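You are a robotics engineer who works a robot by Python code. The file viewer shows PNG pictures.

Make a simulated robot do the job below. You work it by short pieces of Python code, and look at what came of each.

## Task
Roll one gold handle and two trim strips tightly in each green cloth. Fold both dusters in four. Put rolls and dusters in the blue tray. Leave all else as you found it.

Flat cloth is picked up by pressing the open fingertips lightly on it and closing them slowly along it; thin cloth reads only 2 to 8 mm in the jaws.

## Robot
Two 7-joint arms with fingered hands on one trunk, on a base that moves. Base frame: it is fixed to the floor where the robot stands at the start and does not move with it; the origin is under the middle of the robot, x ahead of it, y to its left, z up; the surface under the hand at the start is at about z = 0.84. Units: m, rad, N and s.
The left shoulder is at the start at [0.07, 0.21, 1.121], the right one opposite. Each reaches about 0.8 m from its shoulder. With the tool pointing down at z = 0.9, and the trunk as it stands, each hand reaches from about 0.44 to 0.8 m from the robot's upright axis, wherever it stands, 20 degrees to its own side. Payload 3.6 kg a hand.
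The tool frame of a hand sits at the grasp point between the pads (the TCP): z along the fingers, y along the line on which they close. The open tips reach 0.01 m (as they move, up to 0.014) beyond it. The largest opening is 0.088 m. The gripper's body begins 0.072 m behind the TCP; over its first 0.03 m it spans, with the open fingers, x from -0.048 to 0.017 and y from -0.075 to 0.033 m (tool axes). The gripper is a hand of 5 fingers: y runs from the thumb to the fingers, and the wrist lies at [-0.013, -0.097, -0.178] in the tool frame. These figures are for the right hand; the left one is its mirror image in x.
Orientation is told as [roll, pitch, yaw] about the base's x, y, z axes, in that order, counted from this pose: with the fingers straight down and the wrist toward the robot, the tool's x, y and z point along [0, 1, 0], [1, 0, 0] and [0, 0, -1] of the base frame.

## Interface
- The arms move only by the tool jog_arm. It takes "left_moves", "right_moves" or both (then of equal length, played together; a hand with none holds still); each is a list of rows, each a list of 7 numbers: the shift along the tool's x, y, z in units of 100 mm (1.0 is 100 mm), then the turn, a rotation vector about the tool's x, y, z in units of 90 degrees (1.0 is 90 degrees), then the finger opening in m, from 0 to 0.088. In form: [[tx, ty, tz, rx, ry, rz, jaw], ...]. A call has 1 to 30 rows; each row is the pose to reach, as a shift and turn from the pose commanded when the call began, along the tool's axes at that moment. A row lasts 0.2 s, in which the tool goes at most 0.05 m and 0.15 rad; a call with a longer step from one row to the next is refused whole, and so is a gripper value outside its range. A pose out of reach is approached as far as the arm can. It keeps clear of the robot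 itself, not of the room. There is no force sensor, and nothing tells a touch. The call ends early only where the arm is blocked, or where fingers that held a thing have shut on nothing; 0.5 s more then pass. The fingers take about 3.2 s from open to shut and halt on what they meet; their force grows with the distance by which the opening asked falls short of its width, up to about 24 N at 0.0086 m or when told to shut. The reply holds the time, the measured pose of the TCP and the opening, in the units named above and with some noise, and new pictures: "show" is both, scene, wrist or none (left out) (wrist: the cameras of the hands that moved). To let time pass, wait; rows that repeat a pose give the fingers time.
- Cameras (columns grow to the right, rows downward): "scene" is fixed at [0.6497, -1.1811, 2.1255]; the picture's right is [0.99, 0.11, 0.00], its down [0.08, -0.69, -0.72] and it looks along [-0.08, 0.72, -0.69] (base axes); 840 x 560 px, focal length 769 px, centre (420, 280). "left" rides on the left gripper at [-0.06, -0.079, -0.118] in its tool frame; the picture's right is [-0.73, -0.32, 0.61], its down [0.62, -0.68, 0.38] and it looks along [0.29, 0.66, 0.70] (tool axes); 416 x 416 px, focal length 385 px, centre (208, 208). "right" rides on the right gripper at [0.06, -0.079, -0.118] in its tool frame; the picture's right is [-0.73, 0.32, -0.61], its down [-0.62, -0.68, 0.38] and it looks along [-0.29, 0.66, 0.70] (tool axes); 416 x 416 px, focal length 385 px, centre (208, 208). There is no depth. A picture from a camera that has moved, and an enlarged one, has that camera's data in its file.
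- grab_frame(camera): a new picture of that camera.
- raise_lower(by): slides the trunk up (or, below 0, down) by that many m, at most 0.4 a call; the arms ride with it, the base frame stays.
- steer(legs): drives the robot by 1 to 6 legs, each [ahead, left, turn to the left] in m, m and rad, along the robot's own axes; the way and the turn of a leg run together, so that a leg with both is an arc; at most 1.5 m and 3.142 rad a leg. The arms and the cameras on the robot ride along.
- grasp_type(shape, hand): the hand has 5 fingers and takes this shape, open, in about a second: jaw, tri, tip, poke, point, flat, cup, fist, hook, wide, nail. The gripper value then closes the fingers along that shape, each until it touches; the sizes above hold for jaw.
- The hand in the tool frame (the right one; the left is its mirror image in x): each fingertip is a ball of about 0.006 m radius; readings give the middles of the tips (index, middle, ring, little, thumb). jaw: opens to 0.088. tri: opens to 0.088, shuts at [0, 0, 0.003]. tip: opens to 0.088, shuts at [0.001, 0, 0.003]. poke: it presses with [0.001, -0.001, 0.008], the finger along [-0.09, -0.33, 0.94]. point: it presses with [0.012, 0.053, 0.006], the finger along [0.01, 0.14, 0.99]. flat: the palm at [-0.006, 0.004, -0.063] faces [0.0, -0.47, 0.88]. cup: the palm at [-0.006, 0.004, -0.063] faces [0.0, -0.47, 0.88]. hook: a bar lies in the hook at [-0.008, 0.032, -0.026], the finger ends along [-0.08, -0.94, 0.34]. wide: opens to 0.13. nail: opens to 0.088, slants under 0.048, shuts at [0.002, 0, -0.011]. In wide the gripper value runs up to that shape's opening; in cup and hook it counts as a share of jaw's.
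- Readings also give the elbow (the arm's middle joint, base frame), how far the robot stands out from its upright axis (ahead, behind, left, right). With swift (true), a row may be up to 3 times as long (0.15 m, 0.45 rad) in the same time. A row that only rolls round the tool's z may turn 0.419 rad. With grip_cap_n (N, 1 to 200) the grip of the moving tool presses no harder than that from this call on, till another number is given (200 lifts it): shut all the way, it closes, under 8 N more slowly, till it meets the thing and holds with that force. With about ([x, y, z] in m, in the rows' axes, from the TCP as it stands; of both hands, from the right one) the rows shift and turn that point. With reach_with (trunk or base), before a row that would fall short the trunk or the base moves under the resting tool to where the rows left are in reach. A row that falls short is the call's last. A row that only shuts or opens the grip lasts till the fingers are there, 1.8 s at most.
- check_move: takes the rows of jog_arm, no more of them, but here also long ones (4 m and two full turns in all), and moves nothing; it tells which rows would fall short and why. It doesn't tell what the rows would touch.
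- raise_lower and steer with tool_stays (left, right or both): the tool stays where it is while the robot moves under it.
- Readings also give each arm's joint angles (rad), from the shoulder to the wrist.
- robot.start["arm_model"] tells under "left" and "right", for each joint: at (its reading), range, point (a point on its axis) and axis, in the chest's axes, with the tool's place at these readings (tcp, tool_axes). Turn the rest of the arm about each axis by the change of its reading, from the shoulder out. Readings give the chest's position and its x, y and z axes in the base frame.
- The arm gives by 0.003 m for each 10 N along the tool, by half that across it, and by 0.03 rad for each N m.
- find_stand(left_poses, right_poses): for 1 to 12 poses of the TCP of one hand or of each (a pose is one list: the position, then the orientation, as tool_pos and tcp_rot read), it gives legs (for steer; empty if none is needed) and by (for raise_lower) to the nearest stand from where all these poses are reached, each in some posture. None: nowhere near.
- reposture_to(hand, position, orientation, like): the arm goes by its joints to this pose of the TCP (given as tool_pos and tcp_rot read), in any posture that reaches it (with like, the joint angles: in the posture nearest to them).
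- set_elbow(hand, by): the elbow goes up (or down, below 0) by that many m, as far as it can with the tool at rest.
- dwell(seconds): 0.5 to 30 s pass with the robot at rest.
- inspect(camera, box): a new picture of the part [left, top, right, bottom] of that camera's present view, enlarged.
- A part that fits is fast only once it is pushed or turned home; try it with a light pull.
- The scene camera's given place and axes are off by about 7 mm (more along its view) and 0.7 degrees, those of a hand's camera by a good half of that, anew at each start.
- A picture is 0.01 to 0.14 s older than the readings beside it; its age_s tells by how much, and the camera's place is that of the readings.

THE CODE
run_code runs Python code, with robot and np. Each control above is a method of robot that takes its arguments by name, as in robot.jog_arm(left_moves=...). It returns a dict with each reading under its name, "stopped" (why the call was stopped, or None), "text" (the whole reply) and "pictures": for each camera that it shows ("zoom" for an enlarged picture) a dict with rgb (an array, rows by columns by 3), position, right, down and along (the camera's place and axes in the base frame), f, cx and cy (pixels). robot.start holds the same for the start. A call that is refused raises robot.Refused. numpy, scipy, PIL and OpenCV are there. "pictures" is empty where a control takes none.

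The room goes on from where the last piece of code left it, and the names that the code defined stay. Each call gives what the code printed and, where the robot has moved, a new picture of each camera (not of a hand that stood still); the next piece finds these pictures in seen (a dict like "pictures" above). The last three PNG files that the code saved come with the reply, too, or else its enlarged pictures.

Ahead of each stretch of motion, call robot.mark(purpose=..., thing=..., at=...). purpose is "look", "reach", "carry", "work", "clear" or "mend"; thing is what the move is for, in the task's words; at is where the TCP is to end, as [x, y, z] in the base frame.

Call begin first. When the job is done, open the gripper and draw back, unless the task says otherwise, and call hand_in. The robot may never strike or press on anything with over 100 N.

Request:
begin()

```text
The code runs in /workdir/runs/start0.
t: 0.0
left_tool_pos: [0.5204, 0.2286, 0.9784]
left_tcp_rot: [0.0, 0.0, -0.002]
left_grip_width: 0.0877
left_shape: jaw
left_fingertips: [[-0.0051, 0.0493, 0.0025], [0.0086, 0.0496, 0.0027], [0.0229, 0.0507, -0.0003], [0.036, 0.0483, -0.0163], [-0.0002, -0.0499, 0.0013]]
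left_joint angles: [1.876, 1.077, -1.81, 2.079, 1.141, -1.194, 1.103]
left_elbow: [0.235, 0.467, 1.166]
right_tool_pos: [0.5534, -0.1293, 1.0046]
right_tcp_rot: [-0.002, 0.002, 0.0]
right_grip_width: 0.0877
right_shape: jaw
right_fingertips: [[0.0047, 0.0488, 0.0019], [-0.0092, 0.05, 0.0033], [-0.0225, 0.0505, 0.0001], [-0.0359, 0.0482, -0.0161], [0.0002, -0.0498, 0.0004]]
right_joint angles: [1.984, 0.717, -1.883, 1.904, -1.909, 1.201, -1.862]
right_elbow: [0.302, -0.391, 1.213]
trunk travel left (down, up): [-0.657, 0.283]
robot x, y, heading: [-0.0013, -0.001, -0.002]
stands out: [0.62, 0.27, 0.54, 0.46]
chest position: [0.0032, 0.0005, 1.1208]
chest axes: [[1.0, 0.0, -0.0029], [0.0, 1.0, -0.0004], [0.0029, 0.0004, 1.0]]
at 0 s; pictures: scene, right, left
```

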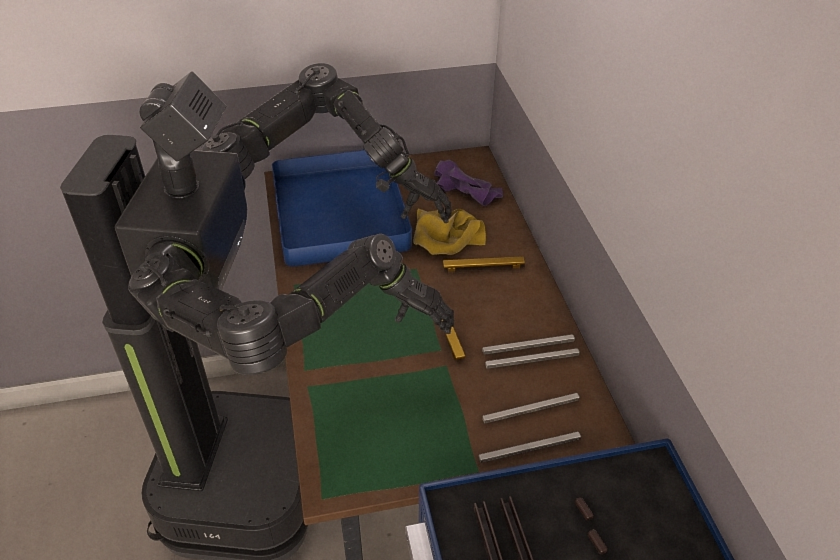

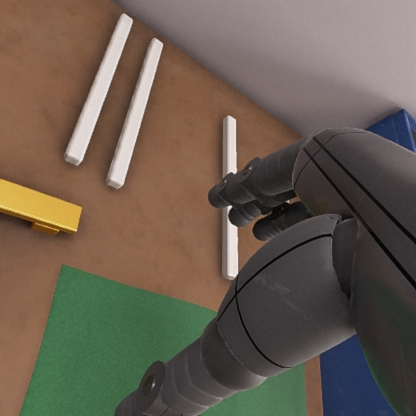

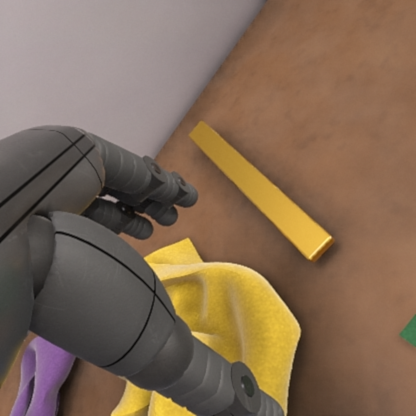

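```python
print(robot.start.keys())
for k,v in robot.start['pictures'].items():
    print(k, {a:b for a,b in v.items() if a!='rgb'})
print(robot.start['arm_model'])
from PIL import Image
def save(p,name): Image.fromarray(p['rgb']).save(name)
r=robot.inspect(camera='scene', box=[400,140,540,280]); z1=r['pictures']['zoom']; save(z1,'z1.png'); print(r['text'], {a:b for a,b in z1.items() if a!='rgb'}, z1['rgb'].shape)
r=robot.inspect(camera='scene', box=[270,250,620,530]); z2=r['pictures']['zoom']; save(z2,'z2.png')
r=robot.inspect(camera='scene', box=[250,130,450,290]); z3=r['pictures']['zoom']; save(z3,'z3.png')
```

```text
dict_keys(['stopped', 'text', 't', 'left_tool_pos', 'left_tcp_rot', 'left_grip_width', 'left_shape', 'left_fingertips', 'left_joint angles', 'left_elbow', 'right_tool_pos', 'right_tcp_rot', 'right_grip_width', 'right_shape', 'right_fingertips', 'right_joint angles', 'right_elbow', 'trunk travel left (down, up)', 'robot x, y, heading', 'stands out', 'chest position', 'chest axes', 'pictures', 'arm_model'])
scene {'position': array([ 0.6497, -1.1811,  2.1255]), 'right': array([0.9937, 0.1124, 0.    ]), 'down': array([ 0.0776, -0.6862, -0.7233]), 'along': array([-0.0813,  0.7187, -0.6906]), 'f': 769.3, 'cx': 420.0, 'cy': 280.0, 'age_s': 0.062}
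right {'position': array([ 0.4746, -0.0702,  1.1221]), 'right': array([ 0.3234, -0.7261,  0.6068]), 'down': array([-0.6806, -0.624 , -0.3839]), 'along': array([ 0.6574, -0.2888, -0.6959]), 'f': 384.8, 'cx': 208.0, 'cy': 208.0, 'age_s': 0.025}
left {'position': array([0.4413, 0.1687, 1.0953]), 'right': array([-0.3228, -0.7247, -0.6088]), 'down': array([-0.6808,  0.6247, -0.3827]), 'along': array([ 0.6576,  0.2909, -0.6949]), 'f': 384.8, 'cx': 208.0, 'cy': 208.0, 'age_s': 0.031}
{'left': {'at': [1.87693, 1.07652, -1.80973, 2.07834, 1.14214, -1.19363, 1.10375], 'range': [[-1.15192, 2.96706], [-0.40143, 2.56563], [-2.56563, 2.56563], [0.03491, 2.51327], [-2.86234, 2.86234], [-1.41372, 1.41372], [-3.00197, 3.00197]], 'point': [[0.0668, 0.1419, 0.0004], [0.0668, 0.2098, 0.0004], [0.1084, 0.2908, 0.0137], [0.2312, 0.4665, 0.0458], [0.307, 0.4049, 0.0462], [0.417, 0.2404, 0.0383], [0.4503, 0.2404, -0.0055]], 'axis': [[0.0, -1.0, -0.0004], [-0.3041, -0.0004, 0.9526], [-0.4519, -0.8802, -0.1446], [0.0971, 0.1127, -0.9889], [-0.5553, 0.8307, 0.0401], [-0.7109, -0.449, -0.5413], [-0.6058, 0.0, 0.7956]], 'slides': [False, False, False, False, False, False, False], 'tcp': [0.5147, 0.2278, -0.1391], 'tool_axes': [[0.0011, 1.0, 0.0008], [1.0, -0.0011, 0.005], [0.005, 0.0008, -1.0]]}, 'right': {'at': [1.98444, 0.71716, -1.88286, 1.90415, -1.90991, 1.20079, -1.86296], 'range': [[-1.15192, 2.96706], [-0.40143, 2.56563], [-2.56563, 2.56563], [0.03491, 2.51327], [-2.86234, 2.86234], [-1.41372, 1.41372], [-3.00197, 3.00197]], 'point': [[0.0668, -0.1428, 0.0003], [0.0668, -0.2107, 0.0003], [0.1302, -0.2712, 0.0283], [0.2985, -0.3915, 0.0929], [0.3644, -0.3195, 0.0893], [0.45, -0.1427, 0.0644], [0.4833, -0.1427, 0.0207]], 'axis': [[0.0, -1.0, -0.0004], [0.4046, 0.0004, -0.9145], [0.6893, -0.6573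, 0.3047], [-0.2005, 0.2311, 0.9521], [0.4323, 0.8929, -0.1257], [-0.7624, 0.2875, -0.5798], [0.6053, -0.0001, -0.796]], 'slides': [False, False, False, False, False, False, False], 'tcp': [0.5476, -0.1301, -0.113], 'tool_axes': [[-0.0005, 1.0, -0.0004], [1.0, 0.0005, 0.0044], [0.0044, -0.0004, -1.0]]}}
4.00 times; it has an f, cx and cy of its own {'position': array([ 0.6497, -1.1811,  2.1255]), 'right': array([0.9937, 0.1124, 0.    ]), 'down': array([ 0.0776, -0.6862, -0.7233]), 'along': array([-0.0813,  0.7187, -0.6906]), 'f': 3077.2, 'cx': 220.0, 'cy': 560.0, 'age_s': 0.062} (560, 840, 3)
at 0 s; pictures: z1.png, z2.png, z3.png
```

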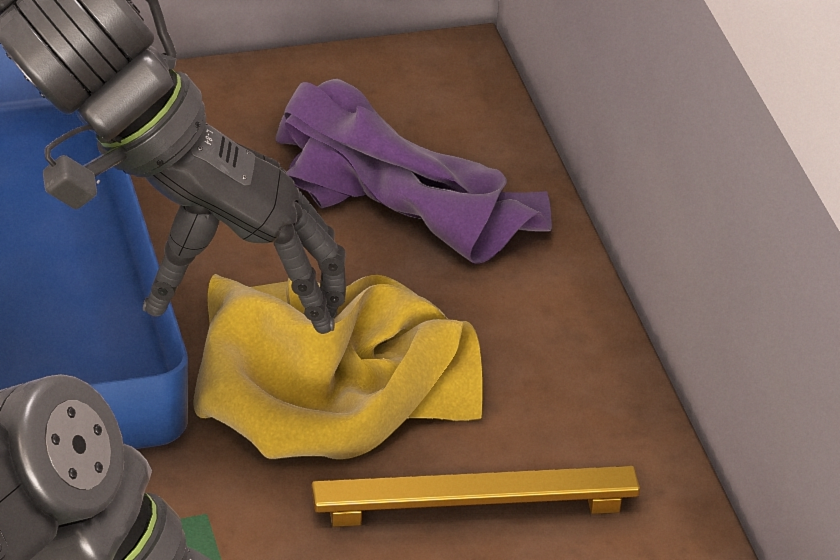

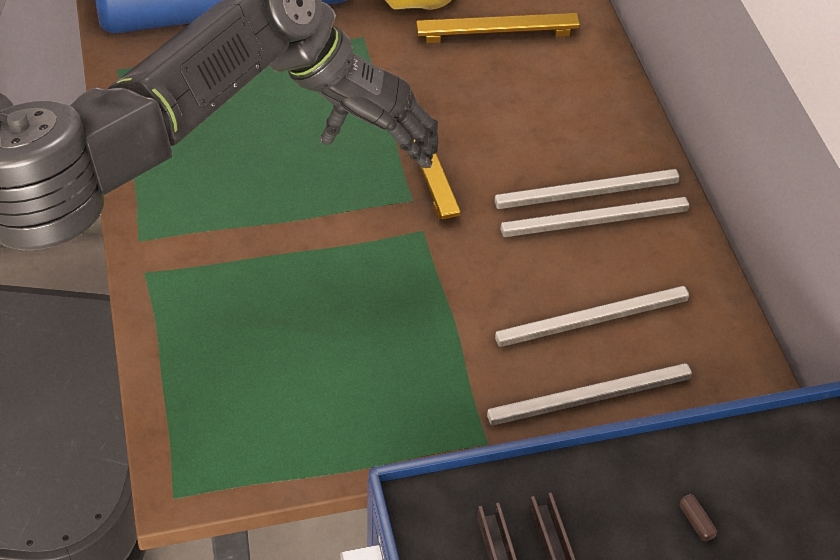

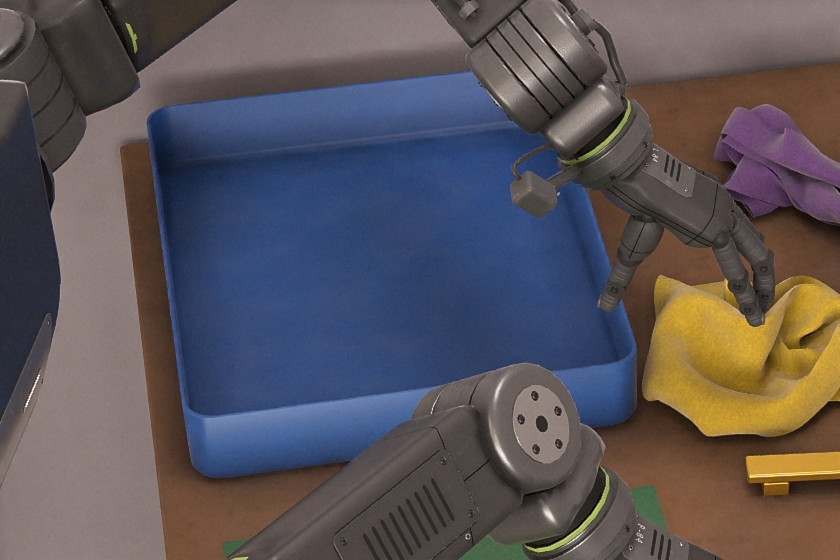

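```python
import numpy as np, cv2
np.set_printoptions(precision=4, suppress=True)
def ray(p,u,v):
    d=p['along']+p['right']*(u-p['cx'])/p['f']+p['down']*(v-p['cy'])/p['f']
    return np.array(p['position']), d/np.linalg.norm(d)
def onz(p,u,v,z=0.84):
    o,d=ray(p,u,v); return o+d*(z-o[2])/d[2]
def proj(p,X):
    d=np.array(X)-p['position']; w=d@p['along']
    return np.array([p['cx']+p['f']*(d@p['right'])/w, p['cy']+p['f']*(d@p['down'])/w])
def tri(*obs):
    A=np.zeros((3,3));b=np.zeros(3)
    rs=[ray(*o) for o in obs]
    for o,d in rs:
        M=np.eye(3)-np.outer(d,d);A+=M;b+=M@o
    X=np.linalg.solve(A,b)
    return X,[round(float(np.linalg.norm(np.cross(X-o,d))),4) for o,d in rs]
S0=robot.start['pictures']['scene'];R0=robot.start['pictures']['right'];L0=robot.start['pictures']['left']
for n,pts,p in [('clothA(right)',[(146,273),(424,232),(487,443),(174,498)],z2),('clothB',[(118,70),(364,38),(412,202),(139,240)],z2),
 ('table',[(139,540),(104,290)],z2),('tablefar',[(497,23),(760,555)],z1),('table',[(121,147),(162,555)],z3),
 ('strips',[(497,203),(678,177),(503,231),(688,205),(498,340),(687,294),(489,417),(690,373)],z2),
 ('handle1',[(313,490),(637,476)],z1),('handle2',[(449,213)],z2),
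 ('yellow',[(214,276),(196,410),(268,458),(482,418),(470,322),(380,276)],z1),
 ('purple',[(278,135),(335,80),(550,193),(550,230),(478,263),(320,207)],z1),
 ('tray bottom',[(200,475),(632,420),(165,165)],z3)]:
    print(n); 
    for q in pts: print('  ',q,onz(p,*q))
print('tri cloth corner', tri((z2,412,202),(R0,62,264)))
print('tri cloth corner left', tri((z2,364,38),(L0,401,334)))
print(onz(R0,62,264),onz(L0,401,334))
print('strip', tri((z2,499,201),(R0,73,158)), tri((z2,678,176),(R0,126,16)))
print('handle', tri((z1,315,492),(L0,323,248)), tri((z1,636,476),(L0,196,127)))
print('handle2', tri((z2,449,213),(R0,80,217)))
```

```text
clothA(right)
   (146, 273) [ 0.2998 -0.1937  0.84  ]
   (424, 232) [ 0.5868 -0.1048  0.84  ]
   (487, 443) [ 0.6698 -0.3595  0.84  ]
   (174, 498) [ 0.3833 -0.4512  0.84  ]
clothB
   (118, 70) [0.1994 0.1054 0.84  ]
   (364, 38) [0.4866 0.1948 0.84  ]
   (412, 202) [ 0.5699 -0.0635  0.84  ]
   (139, 240) [ 0.2825 -0.1504  0.84  ]
table
   (139, 540) [ 0.3603 -0.4968  0.84  ]
   (104, 290) [ 0.261  -0.2208  0.84  ]
tablefar
   (497, 23) [0.6374 0.7517 0.84  ]
   (760, 555) [0.823  0.1978 0.84  ]
table
   (121, 147) [0.0104 0.548  0.84  ]
   (162, 555) [0.1601 0.0886 0.84  ]
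strips
   (497, 203) [ 0.6632 -0.0544  0.84  ]
   (678, 177) [0.8627 0.0068 0.84  ]
   (503, 231) [ 0.6717 -0.0937  0.84  ]
   (688, 205) [ 0.8723 -0.0337  0.84  ]
   (498, 340) [ 0.6739 -0.2381  0.84  ]
   (687, 294) [ 0.8668 -0.1575  0.84  ]
   (489, 417) [ 0.67   -0.3303  0.84  ]
   (690, 373) [ 0.8663 -0.2566  0.84  ]
handle1
   (313, 490) [0.5486 0.2256 0.84  ]
   (637, 476) [0.7479 0.2612 0.84  ]
handle2
   (449, 213) [ 0.6117 -0.0748  0.84  ]
yellow
   (214, 276) [0.4634 0.4299 0.84  ]
   (196, 410) [0.4676 0.2926 0.84  ]
   (268, 458) [0.5179 0.2521 0.84  ]
   (482, 418) [0.6492 0.3053 0.84  ]
   (470, 322) [0.6364 0.4006 0.84  ]
   (380, 276) [0.5739 0.4424 0.84  ]
purple
   (278, 135) [0.4902 0.5938 0.84  ]
   (335, 80) [0.5245 0.6654 0.84  ]
   (550, 193) [0.6838 0.5474 0.84  ]
   (550, 230) [0.6852 0.5056 0.84  ]
   (478, 263) [0.6384 0.4638 0.84  ]
   (320, 207) [0.5272 0.5136 0.84  ]
tray bottom
   (200, 475) [0.1668 0.1706 0.84  ]
   (632, 420) [0.4624 0.2629 0.84  ]
   (165, 165) [0.0518 0.528  0.84  ]
tri cloth corner (array([ 0.5763, -0.0974,  0.8828]), [0.0046, 0.0046])
tri cloth corner left (array([0.4943, 0.195 , 0.8445]), [0.0081, 0.0081])
[ 0.5997 -0.1001  0.84  ] [0.5032 0.1986 0.84  ]
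strip (array([ 0.668 , -0.0582,  0.8531]), [0.0045, 0.0045]) (array([0.8623, 0.0013, 0.8535]), [0.0043, 0.0043])
handle (array([0.5566, 0.1997, 0.8679]), [0.0064, 0.0064]) (array([0.7468, 0.2354, 0.8675]), [0.0037, 0.0037])
handle2 (array([ 0.6179, -0.0911,  0.8663]), [0.0073, 0.0073])
at 0 s; pictures: none, as the robot has not moved
```

```python
import time
def zoom(cam,box,name=None):
    r=robot.inspect(camera=cam, box=[int(b) for b in box]); z=r['pictures']['zoom']
    if name: save(z,name)
    return z
za=zoom('right',[0,110,140,250],'za.png')
zb=zoom('left',[260,180,360,280],'zb.png')
zc=zoom('scene',[430,235,535,305],'zc.png')
for z in (za,zb,zc): print(z['f'],z['cx'],z['cy'],z['rgb'].shape)
```

```text
1143.3 618.1 291.2 (416, 416, 3)
1600.6 -216.3 116.5 (416, 416, 3)
6154.3 -80.0 360.0 (560, 840, 3)
at 0 s; pictures: za.png, zb.png, zc.png
```

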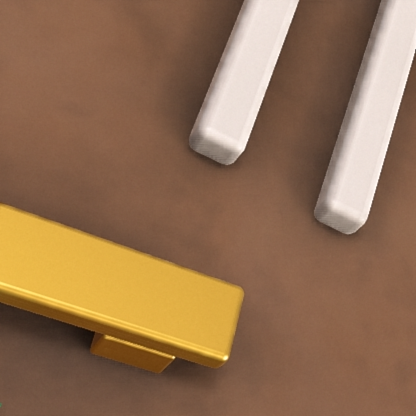

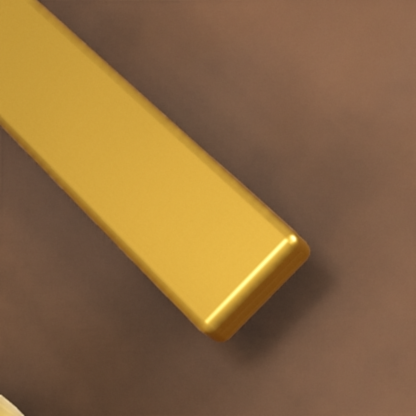

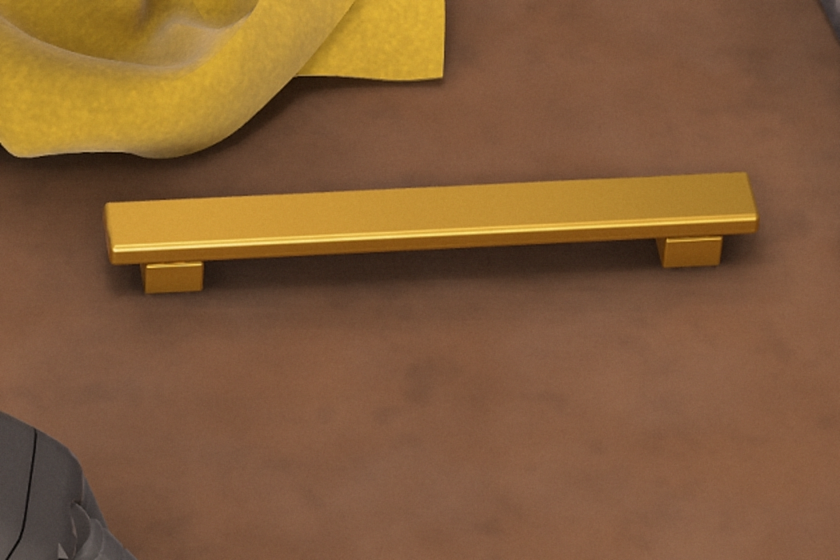

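```python
from scipy.spatial.transform import Rotation as Rot
from scipy.optimize import least_squares
AM=robot.start['arm_model']
R0T=np.array([[0,1,0],[1,0,0],[0,0,-1.]]).T   # columns = tool axes at zero orientation
def rpy2R(r): return Rot.from_euler('xyz',r).as_matrix()@R0T
def R2rpy(R): return Rot.from_matrix(R@R0T.T).as_euler('xyz')
def rotm(a,t):
    a=np.array(a,float);a=a/np.linalg.norm(a);K=np.array([[0,-a[2],a[1]],[a[2],0,-a[0]],[-a[1],a[0],0]])
    return np.eye(3)+np.sin(t)*K+(1-np.cos(t))*K@K
def fk(h,q):
    m=AM[h];R=np.eye(3);t=np.zeros(3);P=[];A=[]
    for i in range(7):
        p=np.array(m['point'][i]);P.append(R@p+t);A.append(R@np.array(m['axis'][i]))
        Ri=rotm(m['axis'][i],q[i]-m['at'][i]); t=R@(p-Ri@p)+t; R=R@Ri
    return R@np.array(m['tcp'])+t, R@np.array(m['tool_axes']).T, np.array(P), np.array(A)
def ik(h,p,R,q0,iters=80,mid=0.02):
    m=AM[h];lo,hi=np.array(m['range']).T;q=np.array(q0,float)
    for it in range(iters):
        x,Rc,P,A=fk(h,q)
        e=np.r_[p-x,0.3*Rot.from_matrix(R@Rc.T).as_rotvec()]
        J=np.vstack([np.cross(A,x-P).T,0.3*A.T])
        Jp=J.T@np.linalg.inv(J@J.T+1e-4*np.eye(6))
        s=(q-(lo+hi)/2)/((hi-lo)/2)
        dq=Jp@e-(np.eye(7)-Jp@J)@(s**7)*0.15
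        n=np.abs(dq).max()
        if n>0.3:dq*=0.3/n
        q=np.clip(q+dq,lo+0.02,hi-0.02)
        if np.linalg.norm(e)<3e-4 and n<3e-3:break
    x,Rc,P,A=fk(h,q)
    return q,np.linalg.norm(np.r_[p-x,0.3*Rot.from_matrix(R@Rc.T).as_rotvec()]),np.minimum(q-lo,hi-q).min(),P
for h in('left','right'):
    x,R,P,A=fk(h,AM[h]['at']);print(x,P[3],P[5],np.linalg.norm(P[3]-P[1]),np.linalg.norm(P[5]-P[3]))
# reach map, right arm, chest frame; pitch: + = wrist goes away from robot (roll forward)
def toolR(yaw=0,pitch=0,lean=0):
    return rotm([0,0,1],yaw)@rotm([0,1,0],pitch)@rotm([1,0,0],lean)@R0T
d=np.radians
for dz in(-0.18,-0.26,-0.34,-0.42,-0.5):
    print('dz',dz)
    for pit in(-45,-30,0,30,45,60):
        s=''
        q=AM['right']['at']
        for x in np.arange(0.25,0.86,0.05):
            q1,e,mg,P=ik('right',np.array([x,-0.08,dz]),toolR(0,d(pit),d(10)),AM['right']['at'])
            s+=(' %4.2f'%mg if e<0.002 else '  -- ')
        print('  pitch %4d'%pit,s)
print('            ',' '.join('%4.2f'%x for x in np.arange(0.25,0.86,0.05)))
```

```text
[ 0.5147  0.2278 -0.1391] [0.2312 0.4665 0.0458] [0.417  0.2404 0.0383] 0.3081937864396361 0.2927440861913354
[ 0.5476 -0.1301 -0.113 ] [ 0.2985 -0.3915  0.0929] [ 0.45   -0.1427  0.0644] 0.30813680403353316 0.292687444213106
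dz -0.18
  pitch  -45   --   --   --   --   --   --   --   --   --   --   --   --   -- 
  pitch  -30   --   --   --   --   --   --   --   --   --  0.04 0.14 0.36  -- 
  pitch    0   --   --   --  0.04 0.22 0.32 0.39 0.46 0.51 0.55 0.39  --   -- 
  pitch   30   --  0.04 0.22 0.25 0.24 0.23 0.21 0.17 0.06  --   --   --   -- 
  pitch   45  0.05 0.22 0.21 0.19 0.16 0.12 0.05  --   --   --   --   --   -- 
  pitch   60  0.21 0.18 0.14 0.09 0.03  --   --   --   --   --   --   --   -- 
dz -0.26
  pitch  -45   --   --   --   --   --   --   --   --   --   --   --   --   -- 
  pitch  -30   --   --   --   --   --   --   --   --   --   --   --  0.15  -- 
  pitch    0   --   --   --  0.10 0.27 0.35 0.44 0.52 0.60 0.66 0.30  --   -- 
  pitch   30   --  0.07 0.24 0.30 0.32 0.32 0.30 0.26 0.16  --   --   --   -- 
  pitch   45  0.08 0.25 0.26 0.24 0.22 0.18 0.12  --   --   --   --   --   -- 
  pitch   60  0.26 0.22 0.19 0.15 0.09  --   --   --   --   --   --   --   -- 
dz -0.34
  pitch  -45   --   --   --   --   --   --   --   --   --   --   --   --   -- 
  pitch  -30   --   --   --   --   --   --   --   --   --   --   --   --   -- 
  pitch    0   --   --   --  0.07 0.17 0.26 0.37 0.50 0.68 0.65  --   --   -- 
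  pitch   30  0.03 0.18 0.33 0.37 0.39 0.40 0.39 0.35  --   --   --   --   -- 
  pitch   45  0.20 0.33 0.34 0.33 0.30 0.25 0.17  --   --   --   --   --   -- 
  pitch   60  0.32 0.30 0.25 0.19 0.13 0.03  --   --   --   --   --   --   -- 
dz -0.42
  pitch  -45   --   --   --   --   --   --   --   --   --   --   --   --   -- 
  pitch  -30   --   --   --   --   --   --   --   --   --   --   --   --   -- 
  pitch    0   --   --   --   --   --  0.08 0.20 0.36 0.61 0.39  --   --   -- 
  pitch   30  0.23 0.32 0.38 0.43 0.47 0.48 0.48 0.43  --   --   --   --   -- 
  pitch   45  0.34 0.37 0.39 0.38 0.36 0.32 0.22  --   --   --   --   --   -- 
  pitch   60  0.35 0.34 0.31 0.26 0.16  --   --   --   --   --   --   --   -- 
dz -0.5
  pitch  -45   --   --   --   --   --   --   --   --   --   --   --   --   -- 
  pitch  -30   --   --   --   --   --   --   --   --   --   --   --   --   -- 
  pitch    0   --   --   --   --   --   --  0.07 0.28 0.49  --   --   --   -- 
  pitch   30  0.21 0.36 0.48 0.54 0.58 0.60 0.55  --   --   --   --   --   -- 
  pitch   45  0.42 0.45 0.46 0.46 0.43 0.36  --   --   --   --   --   --   -- 
  pitch   60  0.40 0.38 0.34 0.28 0.16  --   --   --   --   --   --   --   -- 
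             0.25 0.30 0.35 0.40 0.45 0.50 0.55 0.60 0.65 0.70 0.75 0.80 0.85
at 0 s; pictures: none, as the robot has not moved
```

```python
rng=np.random.default_rng(0)
def ikm(h,p,R,n=8,tablez=None):
    m=AM[h];lo,hi=np.array(m['range']).T;out=[]
    for i in range(n):
        q0=np.array(m['at']) if i==0 else lo+(hi-lo)*(0.15+0.7*rng.random(7))
        q,e,mg,P=ik(h,p,R,q0,iters=60)
        if e<0.002: out.append((mg,q,P))
    return sorted(out,key=lambda a:-a[0])
def sweep(h,p,yaw,lean,q0,p0=0,step=5):
    res=[]
    for sg in(-1,1):
        q=q0;last=p0
        for pit in np.arange(p0,sg*100,sg*step):
            q1,e,mg,P=ik(h,p,toolR(yaw,d(pit),lean),q,iters=25)
            if e>0.002 or mg<0.05 or np.abs(q1-q).max()>0.9 or P[3][2]<p[2]+0.05:break
            q=q1;last=pit
        res.append(last)
    return res
t0=time.time()
for yaw in(0,30,60,90):
  for dz in(-0.2,-0.3,-0.4):
    s=''
    for x in np.arange(0.35,0.76,0.08):
        p=np.array([x,-0.08,dz])
        q,e,mg,P=ik('right',p,toolR(d(yaw),0,0),AM['right']['at'])
        if e>0.002: s+='     --    ';continue
        s+=' (%4d,%3d)'%tuple(sweep('right',p,d(yaw),0,q))
    print(yaw,dz,s)
print(time.time()-t0)
for x in(0.6,0.7,0.8):
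    o=ikm('right',np.array([x,-0.08,-0.2]),toolR(0,d(-40),0),n=16)
    print(x,[(round(a[0],2),a[1].round(2),a[2][3].round(2)) for a in o[:3]])
```

```text
0 -0.2      --     ( -15, 55) ( -25, 45) ( -25, 35) ( -25, 25) ( -30,  0)
0 -0.3  (   0,  0) (  -5, 60) ( -15, 50) ( -15, 40) ( -20, 20)     --    
0 -0.4  (   0,  0) (   0, 65) (  -5, 50) ( -10, 35) ( -15, 10)     --    
30 -0.2      --     ( -15, 50) ( -25, 40) ( -30, 30) ( -40,  5)     --    
30 -0.3  (   0,  0) ( -10, 55) ( -15, 45) ( -25, 30) ( -60,  0)     --    
30 -0.4      --     (   0, 60) ( -10, 45) ( -20, 25)     --         --    
60 -0.2  (   0,  0) ( -65, 40)     --         --         --         --    
60 -0.3  ( -95, 65) ( -95, 50)     --         --         --         --    
60 -0.4  ( -45, 65) ( -80, 45) (   0,  0)     --         --         --    
90 -0.2      --         --         --         --         --         --    
90 -0.3      --         --         --         --         --         --    
90 -0.4      --         --         --         --         --         --    
1.6259379386901855
0.6 [(np.float64(0.41), array([ 0.33,  0.02, -0.41,  1.94, -0.4 , -1.  ,  0.46]), array([ 0.19, -0.21, -0.28])), (np.float64(0.41), array([ 0.33,  0.02, -0.41,  1.94, -0.4 , -1.  ,  0.47]), array([ 0.19, -0.21, -0.28])), (np.float64(0.28), array([ 0.51,  0.32, -0.69,  1.94, -0.35, -1.13,  0.85]), array([ 0.23, -0.29, -0.25]))]
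0.7 [(np.float64(0.45), array([ 0.62,  0.05, -0.44,  1.5 , -0.34, -0.85,  0.6 ]), array([ 0.27, -0.21, -0.23])), (np.float64(0.44), array([ 0.62,  0.04, -0.43,  1.5 , -0.34, -0.84,  0.59]), array([ 0.27, -0.21, -0.23])), (np.float64(0.43), array([ 0.61,  0.03, -0.42,  1.5 , -0.34, -0.84,  0.57]), array([ 0.27, -0.21, -0.24]))]
0.8 [(np.float64(0.59), array([ 1.33,  0.19, -1.54,  0.82, -0.01, -0.63,  1.55]), array([ 0.36, -0.24, -0.07])), (np.float64(0.58), array([ 1.42,  0.18, -1.78,  0.82,  0.07, -0.63,  1.72]), array([ 0.37, -0.24, -0.05])), (np.float64(0.57), array([ 1.19,  0.16, -1.19,  0.82, -0.13, -0.62,  1.3 ]), array([ 0.36, -0.23, -0.1 ]))]
at 0 s; pictures: none, as the robot has not moved
```

```python
for lean in(15,30,45):
 for y in(-0.06,):
  for dz in(-0.15,-0.22,-0.3,-0.38):
    s=''
    for x in np.arange(0.34,0.70,0.06):
        p=np.array([x,y,dz])
        q,e,mg,P=ik('right',p,toolR(0,d(15),d(lean)),AM['right']['at'])
        if e>0.002: s+='     --    ';continue
        s+=' (%4d,%3d)'%tuple(sweep('right',p,0,d(lean),q,p0=15))
    print(lean,y,dz,s)
print(np.arange(0.34,0.70,0.06))
```

```text
15 -0.06 -0.15      --     (   0, 65) ( -25, 55) ( -25, 45) ( -25, 40) ( -25, 30)
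15 -0.06 -0.22      --     (   0, 70) ( -15, 60) ( -15, 50) ( -20, 45) ( -20, 35)
15 -0.06 -0.3  (  10, 85) (   0, 75) (  -5, 65) ( -10, 55) ( -10, 45) ( -15, 30)
15 -0.06 -0.38  (  10, 85) (   5, 75) (   0, 65) (   0, 55) (  -5, 45) ( -10, 25)
30 -0.06 -0.15      --     (   5, 75) ( -20, 65) ( -20, 55) ( -25, 45) ( -25, 35)
30 -0.06 -0.22      --     (   5, 80) ( -10, 70) ( -15, 60) ( -20, 50) ( -25, 40)
30 -0.06 -0.3  (  15, 95) (   0, 85) (  -5, 75) ( -10, 60) ( -15, 50) ( -25, 35)
30 -0.06 -0.38  (  15, 95) (  10, 85) (   0, 70) (  -5, 60) ( -15, 45) ( -60, 30)
45 -0.06 -0.15      --     (  10, 90) ( -10, 80) ( -10, 70) ( -15, 55) ( -20, 45)
45 -0.06 -0.22      --     (   0, 95) (  -5, 85) ( -10, 70) ( -15, 60) ( -20, 45)
45 -0.06 -0.3  (   5, 95) (   0, 95) (  -5, 85) ( -15, 75) ( -30, 60) ( -85, 40)
45 -0.06 -0.38  ( -55, 95) ( -65, 95) ( -75, 85) ( -85, 70) ( -80, 55) ( -65, 30)
[0.34 0.4  0.46 0.52 0.58 0.64]
at 0 s; pictures: none, as the robot has not moved
```

```python
za=zoom('scene',[410,195,500,265],'za.png')
zb=zoom('scene',[425,150,515,215],'zb.png')
zc=zoom('left',[110,220,310,416],'zc.png')
```

```text
at 0 s; pictures: za.png, zb.png, zc.png
```

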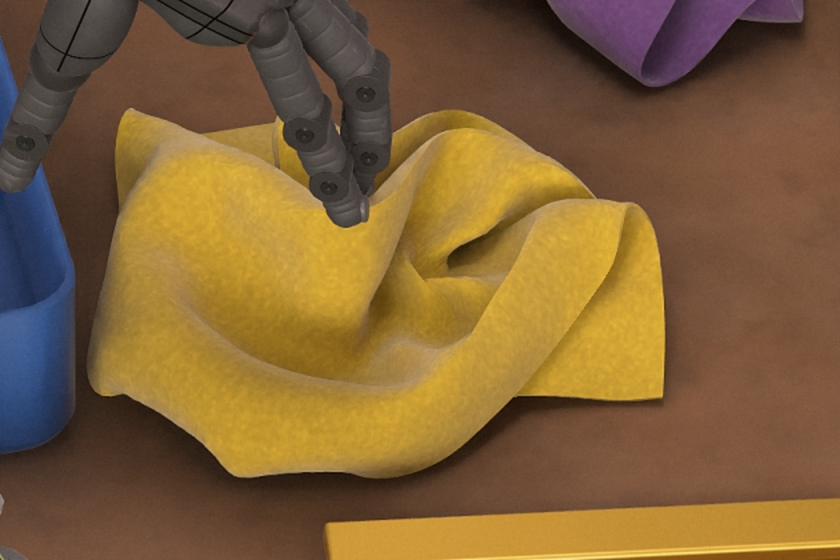

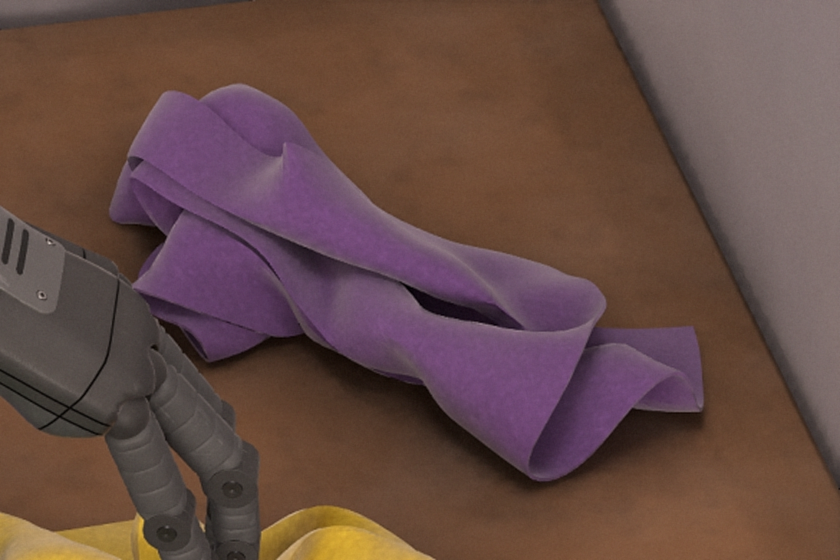

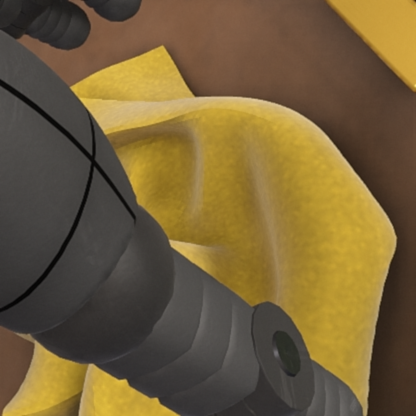

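```python
def ysweep(h,p,q0,pitch=0,lean=0):
    res=[]
    for sg in(-1,1):
        q=q0;last=0
        for yw in np.arange(0,sg*150,sg*5):
            q1,e,mg,P=ik(h,p,toolR(d(yw),d(pitch),d(lean)),q,iters=25)
            if e>0.002 or mg<0.05 or np.abs(q1-q).max()>0.9 or P[3][2]<p[2]+0.05:break
            q=q1;last=yw
        res.append(last)
    return res
for dz in(-0.2,-0.28,-0.36):
  for y in(0.15,0,-0.15,-0.3,-0.45):
    s=''
    for x in np.arange(0.35,0.76,0.08):
        p=np.array([x,y,dz])
        q,e,mg,P=ik('right',p,toolR(0,0,0),AM['right']['at'])
        if e>0.002: s+='     --    ';continue
        s+=' (%4d,%3d)'%tuple(ysweep('right',p,q))
    print(dz,'%5.2f'%y,s)
print(np.arange(0.35,0.76,0.08))
import shutil,os
print(shutil.which('gcc'),shutil.which('cc'),os.cpu_count())
```

```text
-0.2  0.15  (  -5, 90) ( -15, 75) ( -20, 65) ( -15, 50)     --         --    
-0.2  0.00  ( -85, 80) ( -70, 70) ( -55, 60) ( -45, 45) ( -40, 35)     --    
-0.2 -0.15      --     ( -90, 50) ( -70, 45) ( -60, 35) ( -55, 25) ( -30, 10)
-0.2 -0.30      --     ( -15, 25) ( -40, 25) ( -60, 20) ( -65, 10)     --    
-0.2 -0.45  (-145,  5) ( -40,  5) ( -50,  5) ( -70,  0)     --         --    
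-0.28  0.15  (   0,  0) ( -15, 75) ( -20, 65) ( -10, 50)     --         --    
-0.28  0.00  ( -90, 85) ( -70, 70) ( -55, 60) ( -50, 50) ( -45, 35)     --    
-0.28 -0.15      --     ( -95, 55) ( -75, 45) ( -65, 35) ( -60, 25) ( -20,  5)
-0.28 -0.30      --     ( -25, 30) ( -50, 25) ( -70, 20) ( -75, 10)     --    
-0.28 -0.45  ( -60, 95) ( -55,  5) ( -65,  5) ( -85,  0)     --         --    
-0.36  0.15  (   0,  0) ( -15, 80) ( -20, 65) (   0, 45)     --         --    
-0.36  0.00  ( -70, 90) ( -60, 75) ( -55, 60) ( -50, 45) ( -30, 30)     --    
-0.36 -0.15      --     ( -95, 60) ( -75, 50) ( -70, 35) ( -65, 25)     --    
-0.36 -0.30      --     ( -35, 35) ( -75, 30) ( -85, 20) ( -80, 10)     --    
-0.36 -0.45  ( -25, 90) ( -70, 10) ( -90,  5) (-100,  0)     --         --    
[0.35 0.43 0.51 0.59 0.67 0.75]
None None 2
at 0 s; pictures: none, as the robot has not moved
```

```python
za=zoom('scene',[60,130,330,560],'za.png')
zb=zoom('scene',[290,420,500,560],'zb.png')
zc=zoom('right',[280,80,416,416],'zc.png')
for z in (za,zb,zc): print(z['f'],z['cx'],z['cy'])
```

```text
1001.9 547.0 195.3
3077.2 520.0 -560.0
476.4 158.5 158.5
at 0 s; pictures: za.png, zb.png, zc.png
```

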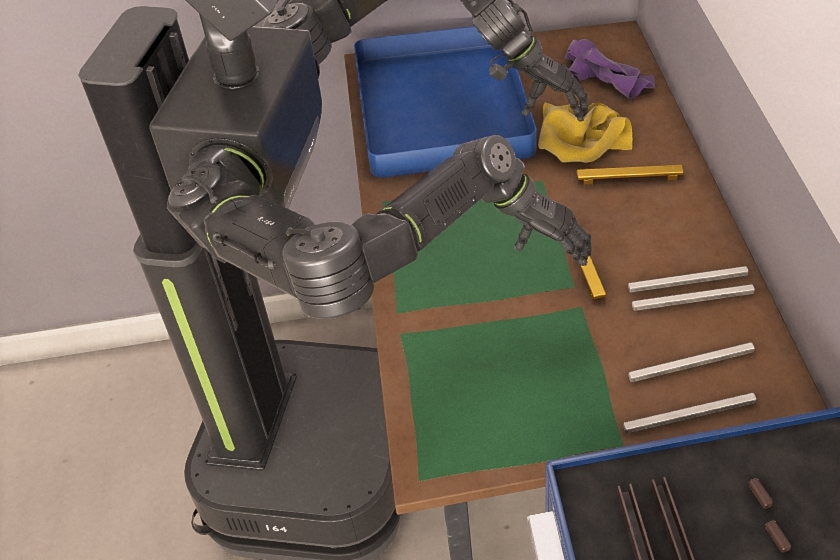

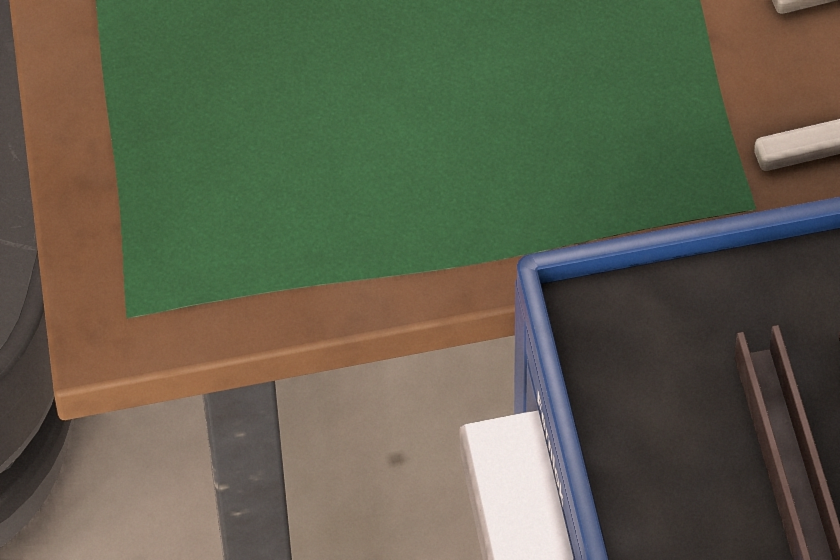

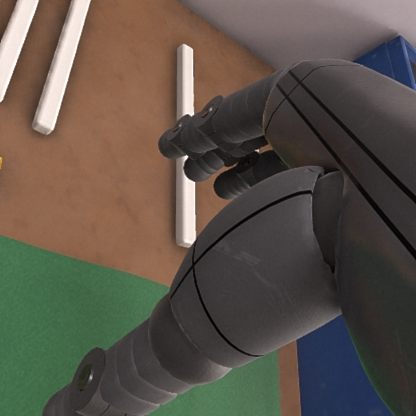

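```python
TH=d(18.5)
Tm=rotm([0,0,1],TH)
def uv(X): return Tm.T@np.array(X)
def xy(U): return Tm@np.array(U)
X,e=tri((S0,669,440),(zc,405,36));print('cab far-left top',uv(X),e)
print('cab near-left',uv(onz(S0,421,485,X[2])),uv(onz(S0,406,527,X[2]-0.1)))
print('table corner',uv(onz(zb,57,396)),'foot',uv(onz(zb,240,470,0.03)))
def ony(p,u,v,y):
    o,dd=ray(p,u,v);return o+dd*(y-o[1])/dd[1]
for q in[(257,135),(150,125),(282,212)]:print('chest right side',ony(za,*q,-0.125))
for q in[(308,31),(322,125)]:print('chest left side',ony(za,*q,0.125))
print('base',[onz(za,*q,0.25) for q in[(280,342),(380,350),(385,480),(200,500),(265,462)]])
for n,pts,p,z in [('A',[(146,273),(424,232),(487,443),(174,498)],z2,.84),('B',[(118,70),(364,38),(412,202),(139,240)],z2,.84),
 ('table',[(139,540),(104,290)],z2,.84),('tablefar',[(497,23),(760,555)],z1,.84),('table',[(121,147),(162,555)],z3,.84),
 ('strips',[(499,199),(677,174),(504,227),(687,202),(499,336),(686,291),(490,413),(689,369)],z2,.852),
 ('handle1',[(313,488),(636,472)],z1,.86),('handle2',[(449,211)],z2,.86)]:
    print(n,[uv(onz(p,*q,z))[:2].round(3) for q in pts])
print('R cam strips',[uv(onz(R0,*q,.852))[:2].round(3) for q in [(74,154),(126,15),(116,179),(158,40),(231,274),(230,117)]])
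print('R cam handle2',[uv(onz(R0,*q,.86))[:2].round(3) for q in [(80,216),(0,191)]], 'cloth A corner',uv(onz(R0,62,264)))
print('L cam handle1',[uv(onz(L0,*q,.86))[:2].round(3) for q in [(321,248),(196,127)]], 'cloth B corner',uv(onz(L0,401,334)))
```

```text
cab far-left top [ 0.8439 -0.6392  0.9709] [0.002, 0.002]
cab near-left [ 0.3901 -0.6373  0.9709] [ 0.3595 -0.6542  0.8709]
table corner [ 0.1838 -0.5833  0.84  ] foot [ 0.2722 -0.2022  0.03  ]
chest right side [ 0.1073 -0.125   1.1861]
chest right side [-0.0528 -0.125   1.19  ]
chest right side [ 0.1153 -0.125   1.0302]
chest left side [0.1122 0.125  1.1968]
chest left side [0.1039 0.125  0.9986]
base [array([-0.1385,  0.2041,  0.25  ]), array([0.1005, 0.2075, 0.25  ]), array([ 0.1894, -0.1231,  0.25  ]), array([-0.178 , -0.2108,  0.25  ]), array([-0.0731, -0.1099,  0.25  ])]
A [array([ 0.223, -0.279]), array([ 0.523, -0.286]), array([ 0.521, -0.553]), array([ 0.22 , -0.549])]
B [array([0.223, 0.037]), array([0.523, 0.03 ]), array([ 0.52 , -0.241]), array([ 0.22 , -0.232])]
table [array([ 0.184, -0.585]), array([ 0.177, -0.292])]
tablefar [array([0.843, 0.511]), array([ 0.843, -0.074])]
table [array([0.184, 0.516]), array([0.18 , 0.033])]
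strips [array([ 0.612, -0.267]), array([ 0.815, -0.273]), array([ 0.606, -0.306]), array([ 0.812, -0.314]), array([ 0.563, -0.443]), array([ 0.767, -0.429]), array([ 0.53 , -0.529]), array([ 0.736, -0.521])]
handle1 [array([0.587, 0.02 ]), array([ 0.784, -0.007])]
handle2 [array([ 0.552, -0.279])]
R cam strips [array([ 0.625, -0.266]), array([ 0.828, -0.271]), array([ 0.62 , -0.305]), array([ 0.824, -0.313]), array([ 0.574, -0.438]), array([ 0.776, -0.425])]
R cam handle2 [array([ 0.569, -0.283]), array([ 0.565, -0.227])] cloth A corner [ 0.537  -0.2852  0.84  ]
L cam handle1 [array([0.604, 0.015]), array([ 0.799, -0.014])] cloth B corner [0.5402 0.0287 0.84  ]
at 0 s; pictures: none, as the robot has not moved
```

```python
def chestpose(stand,U,Rt):
    # stand=(u,v,heading rel. table,chest z); U,Rt in table frame -> chest frame
    Rz=rotm([0,0,1],-stand[2])
    return Rz@(np.array(U)-np.array([stand[0],stand[1],stand[3]])), Rz@Rt
def toolR2(yaw=0,pitch=0,lean=0): return toolR(d(yaw),d(pitch),d(lean))
def ikpath(h,p,R,q0=None,n=6):
    q=np.array(AM[h]['at']) if q0 is None else q0
    p0,Rs,_,_=fk(h,q);rv=Rot.from_matrix(R@Rs.T).as_rotvec()
    for s in np.linspace(1/n,1,n):
        q,e,mg,P=ik(h,p0+(p-p0)*s,Rot.from_rotvec(rv*s).as_matrix()@Rs,q,iters=8 if s<1 else 40)
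    return q,e,mg,P
def mgn(h,stand,U,Rt):
    p,R=chestpose(stand,U,Rt);q,e,mg,P=ikpath(h,p,R);return mg if e<0.002 else -1
t0=time.time()
for hd in(0,-18.5,-35):
 for cz in(1.12,1.22):
  for ur in(0.05,0.13,0.2):
    s=''
    for vr in(-0.2,-0.1,0.0,0.1):
        st=(ur,vr,d(hd),cz)
        a=[mgn('right',st,[0.728,-0.288,0.847],toolR2(-92,0,l)) for l in(0,15)]
        b=[mgn('left',st,[0.70,0.0,0.855],toolR2(-98,0,l)) for l in(0,15)]
        c=[mgn('left',st,[0.70,0.0,0.855],toolR2(82,0,l)) for l in(0,-15)]
        e_=[mgn('left',st,[0.563,-0.183,0.855],toolR2(2,0,0))]
        s+=' | '+' '.join('%2d'%(m*100) if m>0 else ' .' for m in a+b+c+e_)
    print(hd,cz,ur,s)
print(time.time()-t0)
```

```text
0 1.12 0.05  |  .  .  . 19  .  4 19 |  .  .  . 30  .  2 20 |  .  6  . 36  .  . 10 |  . 14  .  .  .  .  .
0 1.12 0.13  |  .  . 12 38  2  2 14 |  .  2 21 48  .  4 16 |  .  4 27 55  .  .  7 |  .  6 28 55  .  .  .
0 1.12 0.2  |  .  3 25 48  3  . 11 |  .  4 35 59  4  . 14 |  .  2 42 64  .  .  . |  .  . 44 67  .  .  .
0 1.22 0.05  |  .  .  . 16  .  7 21 |  .  .  . 32  .  4 21 |  . 18  .  .  .  .  9 |  . 30  .  .  .  .  .
0 1.22 0.13  |  .  . 18 44  2  2  7 |  .  5 29 56  .  2 10 |  3  9 34 63  .  .  8 |  9 17 16 47  .  .  .
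0 1.22 0.2  |  .  2 35 59  2  .  2 |  2  4 44 70  3  .  4 |  3  5 50 76  .  .  . |  6  9 52 62  .  .  .
-18.5 1.12 0.05  |  .  .  5 32  .  .  9 |  .  . 16 44  .  . 13 |  .  . 23 51  .  . 15 |  .  . 24 54  .  . 14
-18.5 1.12 0.13  |  .  . 23 50  .  .  2 |  .  . 34 59  .  . 11 |  .  6 41 64  .  . 14 |  . 12 45 66  .  . 10
-18.5 1.12 0.2  |  .  . 34 55  .  .  . |  .  4 45 47  .  . 10 |  .  8 52 50  4  . 13 |  3 10 56 64  .  .  2
-18.5 1.22 0.05  |  .  .  9 39  2  2 11 |  .  . 22 52  .  2 10 |  .  . 28 59  .  . 14 |  .  .  . 62  .  . 15
-18.5 1.22 0.13  |  .  . 33 64  .  .  . |  .  4 43 74  .  .  3 |  . 13 50 80  .  .  8 |  . 24 52 80  .  .  8
-18.5 1.22 0.2  |  .  . 51 71  .  .  . |  .  4 60 62  .  .  . |  2  9 64 66  2  .  4 |  8 15 66 80  .  .  2
-35 1.12 0.05  |  .  . 13 43  .  .  . |  .  . 26 57  .  .  2 |  .  . 34 62  .  .  9 |  .  . 38 64  .  . 12
-35 1.12 0.13  |  .  . 28 50  .  .  . |  .  . 43 59  .  .  2 |  .  . 50 57  .  .  9 |  .  . 53 66  .  . 11
-35 1.12 0.2  |  .  . 36 45  .  .  . |  .  . 48 31  .  .  . |  .  7 47 29  .  . 11 |  . 13 57 39  .  . 11
-35 1.22 0.05  |  .  . 22 30  .  .  5 |  .  . 36 60  .  .  2 |  .  . 42 78  .  .  7 |  .  . 44 79  .  . 12
-35 1.22 0.13  |  .  . 37 35  .  .  . |  .  . 61 68  .  .  . |  .  . 67 73  .  .  3 |  .  . 67 82  .  .  8
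-35 1.22 0.2  |  .  . 48 41  .  .  . |  .  . 64 48  .  .  . |  . 10 63 46  .  .  2 |  . 23 73 56  .  .  5
6.993738174438477
at 0 s; pictures: none, as the robot has not moved
```

```python
QR=np.array(AM['right']['at']);QR[4]+=np.pi;QR[5]*=-1;QR[6]+=np.pi
print(QR,fk('right',QR)[0])
for lean in(0,15,30):
  for dz in(-0.18,-0.26,-0.34):
    s=''
    for x in np.arange(0.40,0.70,0.06):
        p=np.array([x,-0.07,dz])
        q,e,mg,P=ik('right',p,toolR(0,d(10),d(lean)),QR)
        if e>0.002: s+='     --    ';continue
        s+=' (%4d,%3d)'%tuple(sweep('right',p,0,d(lean),q,p0=10))
    print(lean,dz,s)
print(np.arange(0.40,0.70,0.06))
for dz in(-0.28,):
  for y in(0.15,0,-0.15,-0.3,-0.45):
    s=''
    for x in np.arange(0.35,0.76,0.08):
        p=np.array([x,y,dz])
        q,e,mg,P=ik('right',p,toolR(0,0,0),QR)
        if e>0.002: s+='     --    ';continue
        s+=' (%4d,%3d)'%tuple(ysweep('right',p,q))
    print(dz,'%5.2f'%y,s)
q=QR
for pit in range(10,-50,-10):
    q,e,mg,P=ik('right',np.array([0.52,-0.07,-0.24]),toolR2(0,pit,15),q);print(pit,q.round(2),round(e,3),P[3].round(2))
```

```text
[ 1.9844  0.7172 -1.8829  1.9042  1.2317 -1.2008  1.2786] [ 0.5475 -0.1301 -0.113 ]
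0 -0.18  (  -5, 55) ( -15, 50) ( -20, 40) ( -30, 35) ( -45, 25)
0 -0.26  (  -5, 60) ( -10, 55) ( -20, 45) ( -40, 40) ( -50, 30)
0 -0.34  (   5, 65) (  -5, 55) ( -80, 50) ( -90, 40) ( -85, 25)
15 -0.18  (   5, 60) ( -25, 55) ( -40, 45) ( -45, 40) ( -50, 30)
15 -0.26  (  -5, 70) ( -35, 60) ( -45, 50) ( -55, 45) ( -60, 35)
15 -0.34  ( -90, 70) ( -90, 65) ( -90, 55) ( -90, 45) ( -85, 30)
30 -0.18  (   5, 70) ( -40, 65) ( -45, 55) ( -45, 45) ( -40, 35)
30 -0.26  (  -5, 80) ( -60, 70) ( -50, 60) ( -50, 50) ( -45, 40)
30 -0.34  ( -90, 80) ( -90, 70) ( -90, 60) ( -45, 50) ( -85, 35)
[0.4  0.46 0.52 0.58 0.64]
-0.28  0.15  (   0,145) ( -15,145) ( -20,125) ( -15, 85)     --         --    
-0.28  0.00  ( -45,145) ( -80,145) ( -55,130) ( -45,110) ( -45, 70)     --    
-0.28 -0.15      --     ( -15,145) ( -75,125) ( -65,105) ( -60, 75) ( -20, 15)
-0.28 -0.30      --     ( -25,120) ( -45,105) ( -70, 85) ( -75, 60)     --    
-0.28 -0.45  ( -60, 95) ( -55, 85) ( -65, 75) ( -85, 60) ( -80, 20)     --    
10 [ 1.62  0.68 -1.82  1.88  1.12 -1.    1.47] 0.0 [ 0.32 -0.38  0.01]
0 [ 1.57  0.72 -1.81  2.    0.82 -1.02  1.63] 0.0 [ 0.32 -0.39 -0.01]
-10 [ 1.48  0.76 -1.78  2.09  0.52 -1.07  1.74] 0.0 [ 0.31 -0.4  -0.03]
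-20 [ 1.33  0.78 -1.71  2.15  0.22 -1.14  1.78] 0.0 [ 0.3  -0.41 -0.06]
-30 [ 1.    0.79 -1.46  2.18 -0.09 -1.17  1.66] 0.0 [ 0.27 -0.41 -0.12]
-40 [ 0.62  0.73 -1.15  2.17 -0.39 -1.07  1.51] 0.0 [ 0.22 -0.4  -0.19]
at 0 s; pictures: none, as the robot has not moved
```

```python
from scipy.spatial.transform import Slerp
ST=dict(robot.start)
def meas(h,r=None):
    r=r or ST
    return uv(r[h+'_tool_pos']), Tm.T@rpy2R(r[h+'_tcp_rot'])
CMD={h:[*meas(h),0.088] for h in('left','right')}   # table frame
def upd(r):
    for k,v in r.items():
        if k!='pictures': ST[k]=v
    return r
def resync(hs=('left','right')):
    for h in hs: CMD[h][0],CMD[h][1]=meas(h)
def ypl(R):
    return np.degrees(Rot.from_matrix(R@R0T.T).as_euler('ZYX')).round(1)
def status():
    x,y,hd=ST['robot x, y, heading']
    print('t',ST['t'],'stopped',ST['stopped'],'stand',uv([x,y,0])[:2].round(3),round(np.degrees(hd-TH),1),'chest z',ST['chest position'][2])
    for h in('left','right'):
        p,R=meas(h)
        print(' ',h,p.round(4),ypl(R),'w',ST[h+'_grip_width'],'err mm',((p-CMD[h][0])*1e3).round(1),round(np.degrees(Rot.from_matrix(R@CMD[h][1].T).magnitude()),1),'q',np.round(ST[h+'_joint angles'],2),'elb',uv(ST[h+'_elbow']).round(2))
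def mark(purpose,thing,U): robot.mark(purpose=purpose,thing=thing,at=[float(a) for a in xy(U)])
def W(p=None,R=None,j=None,v=0.04,w=0.12,n=None): return dict(p=None if p is None else np.array(p,float),R=R,j=j,v=v,w=w,n=n)
def plan(ways,smooth=True):
    # ways: {hand:[W...]} equal counts; returns {hand:[(p,R,j)...]}
    cur={h:list(CMD[h]) for h in ways};out={h:[] for h in ways}
    for i in range(len(next(iter(ways.values())))):
        n=1;tg={}
        for h in ways:
            w=ways[h][i];p0,R0_,j0=cur[h]
            tg[h]=[p0 if w['p'] is None else w['p'],R0_ if w['R'] is None else w['R'],j0 if w['j'] is None else w['j']]
            a=Rot.from_matrix(tg[h][1]@R0_.T).magnitude()
            n=max(n,int(np.ceil(np.linalg.norm(tg[h][0]-p0)/w['v']-1e-6)),int(np.ceil(a/w['w']-1e-6)),w['n'] or 1)
        for h in ways:
            p0,R0_,j0=cur[h];rv=Rot.from_matrix(tg[h][1]@R0_.T).as_rotvec()
            for k in range(1,n+1):
                s=k/n;out[h].append([p0+(tg[h][0]-p0)*s,Rot.from_rotvec(rv*s).as_matrix()@R0_,j0+(tg[h][2]-j0)*s])
            cur[h]=tg[h]
    if smooth:
        for h in out:
            P=np.array([CMD[h][0]]+[o[0] for o in out[h]])
            for k in range(1,len(P)-1): out[h][k-1][0]=0.2*P[k-1]+0.6*P[k]+0.2*P[k+1]
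    return out
def torows(h,poses):
    p0,R0_,_=CMD[h]
    return [[*map(float,R0_.T@(p-p0)*10),*map(float,Rot.from_matrix(R0_.T@R).as_rotvec()/(np.pi/2)),float(j)] for p,R,j in poses]
def check(out):
    n=len(next(iter(out.values())));idx=sorted(set(np.linspace(0,n-1,min(n,30)).round().astype(int)))
    r=robot.check_move(**{h+'_moves':torows(h,[out[h][i] for i in idx]) for h in out});return r['text']
def play(out,**kw):
    n=len(next(iter(out.values())));nc=int(np.ceil(n/30));sz=int(np.ceil(n/nc))
    for i in range(0,n,sz):
        r=upd(robot.jog_arm(**{h+'_moves':torows(h,out[h][i:i+sz]) for h in out},**kw))
        for h in out: CMD[h]=list(out[h][min(i+sz,n)-1])
        bad=[h for h in out if np.linalg.norm(meas(h)[0]-CMD[h][0])>0.012]
        if r['stopped'] or bad:
            print('STOP',r['stopped'],bad,r['text'][:600]);status();resync(list(out));raise RuntimeError('stopped')
    return r
def go(left=None,right=None,smooth=True,**kw):
    return play(plan({h:w for h,w in(('left',left),('right',right)) if w},smooth),**kw)
def leg_to(u,v,hd):
    x,y,h0=ST['robot x, y, heading'];t=xy([u,v,0])[:2]-[x,y];th=TH+d(hd)-h0
    b=rotm([0,0,1],-h0)[:2,:2]@t
    V=np.eye(2) if abs(th)<1e-6 else np.array([[np.sin(th),-(1-np.cos(th))],[1-np.cos(th),np.sin(th)]])/th
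    return [*map(float,np.linalg.solve(V,b)),float(th)]
def drive(*pts,**kw):
    r=upd(robot.steer(legs=[leg_to(*pts[0])],**kw));resync();return r
PICS={}
def grab(cam,key=None):
    r=robot.grab_frame(camera=cam);p=r['pictures'][cam];p['cam']=cam
    if key:PICS[key]=p
    return p
r=robot.grab_frame(camera='left');print([k for k in r],r['text'][:200])
for c in('left','right'): grab(c,c+'0')
for k,b in dict(s0a=[440,320,600,470],s0b=[430,235,535,305],s0c=[430,320,490,370]).items():
    PICS[k]=zoom('scene',b);PICS[k]['cam']='scene'
for k,pts in dict(left0=[(260,190),(350,150),(410,330),(250,300),(100,60)],right0=[(100,90),(30,205),(180,120),(120,330),(300,260)]).items():
    hsv=cv2.cvtColor(PICS[k]['rgb'],cv2.COLOR_RGB2HSV);print(k,[hsv[y,x] for x,y in pts])
hsv=cv2.cvtColor(z2['rgb'],cv2.COLOR_RGB2HSV);print([hsv[y,x] for x,y in[(590,186),(500,22),(560,120),(300,350)]])
print(leg_to(0.15,-0.12,0))
```

```text
['stopped', 'text', 'taken', 'pictures'] taken
left0 [array([ 21, 179, 187], dtype=uint8), array([ 12, 116, 139], dtype=uint8), array([ 67, 108, 109], dtype=uint8), array([ 22, 187, 180], dtype=uint8), array([  0,  18, 159], dtype=uint8)]
right0 [array([ 11,  14, 252], dtype=uint8), array([ 21, 166, 253], dtype=uint8), array([ 12, 119, 156], dtype=uint8), array([ 65,  98, 125], dtype=uint8), array([174,  16,  82], dtype=uint8)]
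[array([ 12,  38, 215], dtype=uint8), array([ 19, 186, 191], dtype=uint8), array([ 11, 130, 129], dtype=uint8), array([ 61,  88, 101], dtype=uint8)]
[0.16962086730293566, -0.09379327340909224, 0.324885911618951]
at 0 s; pictures: 017_zoom.png, 018_zoom.png, 019_zoom.png
```

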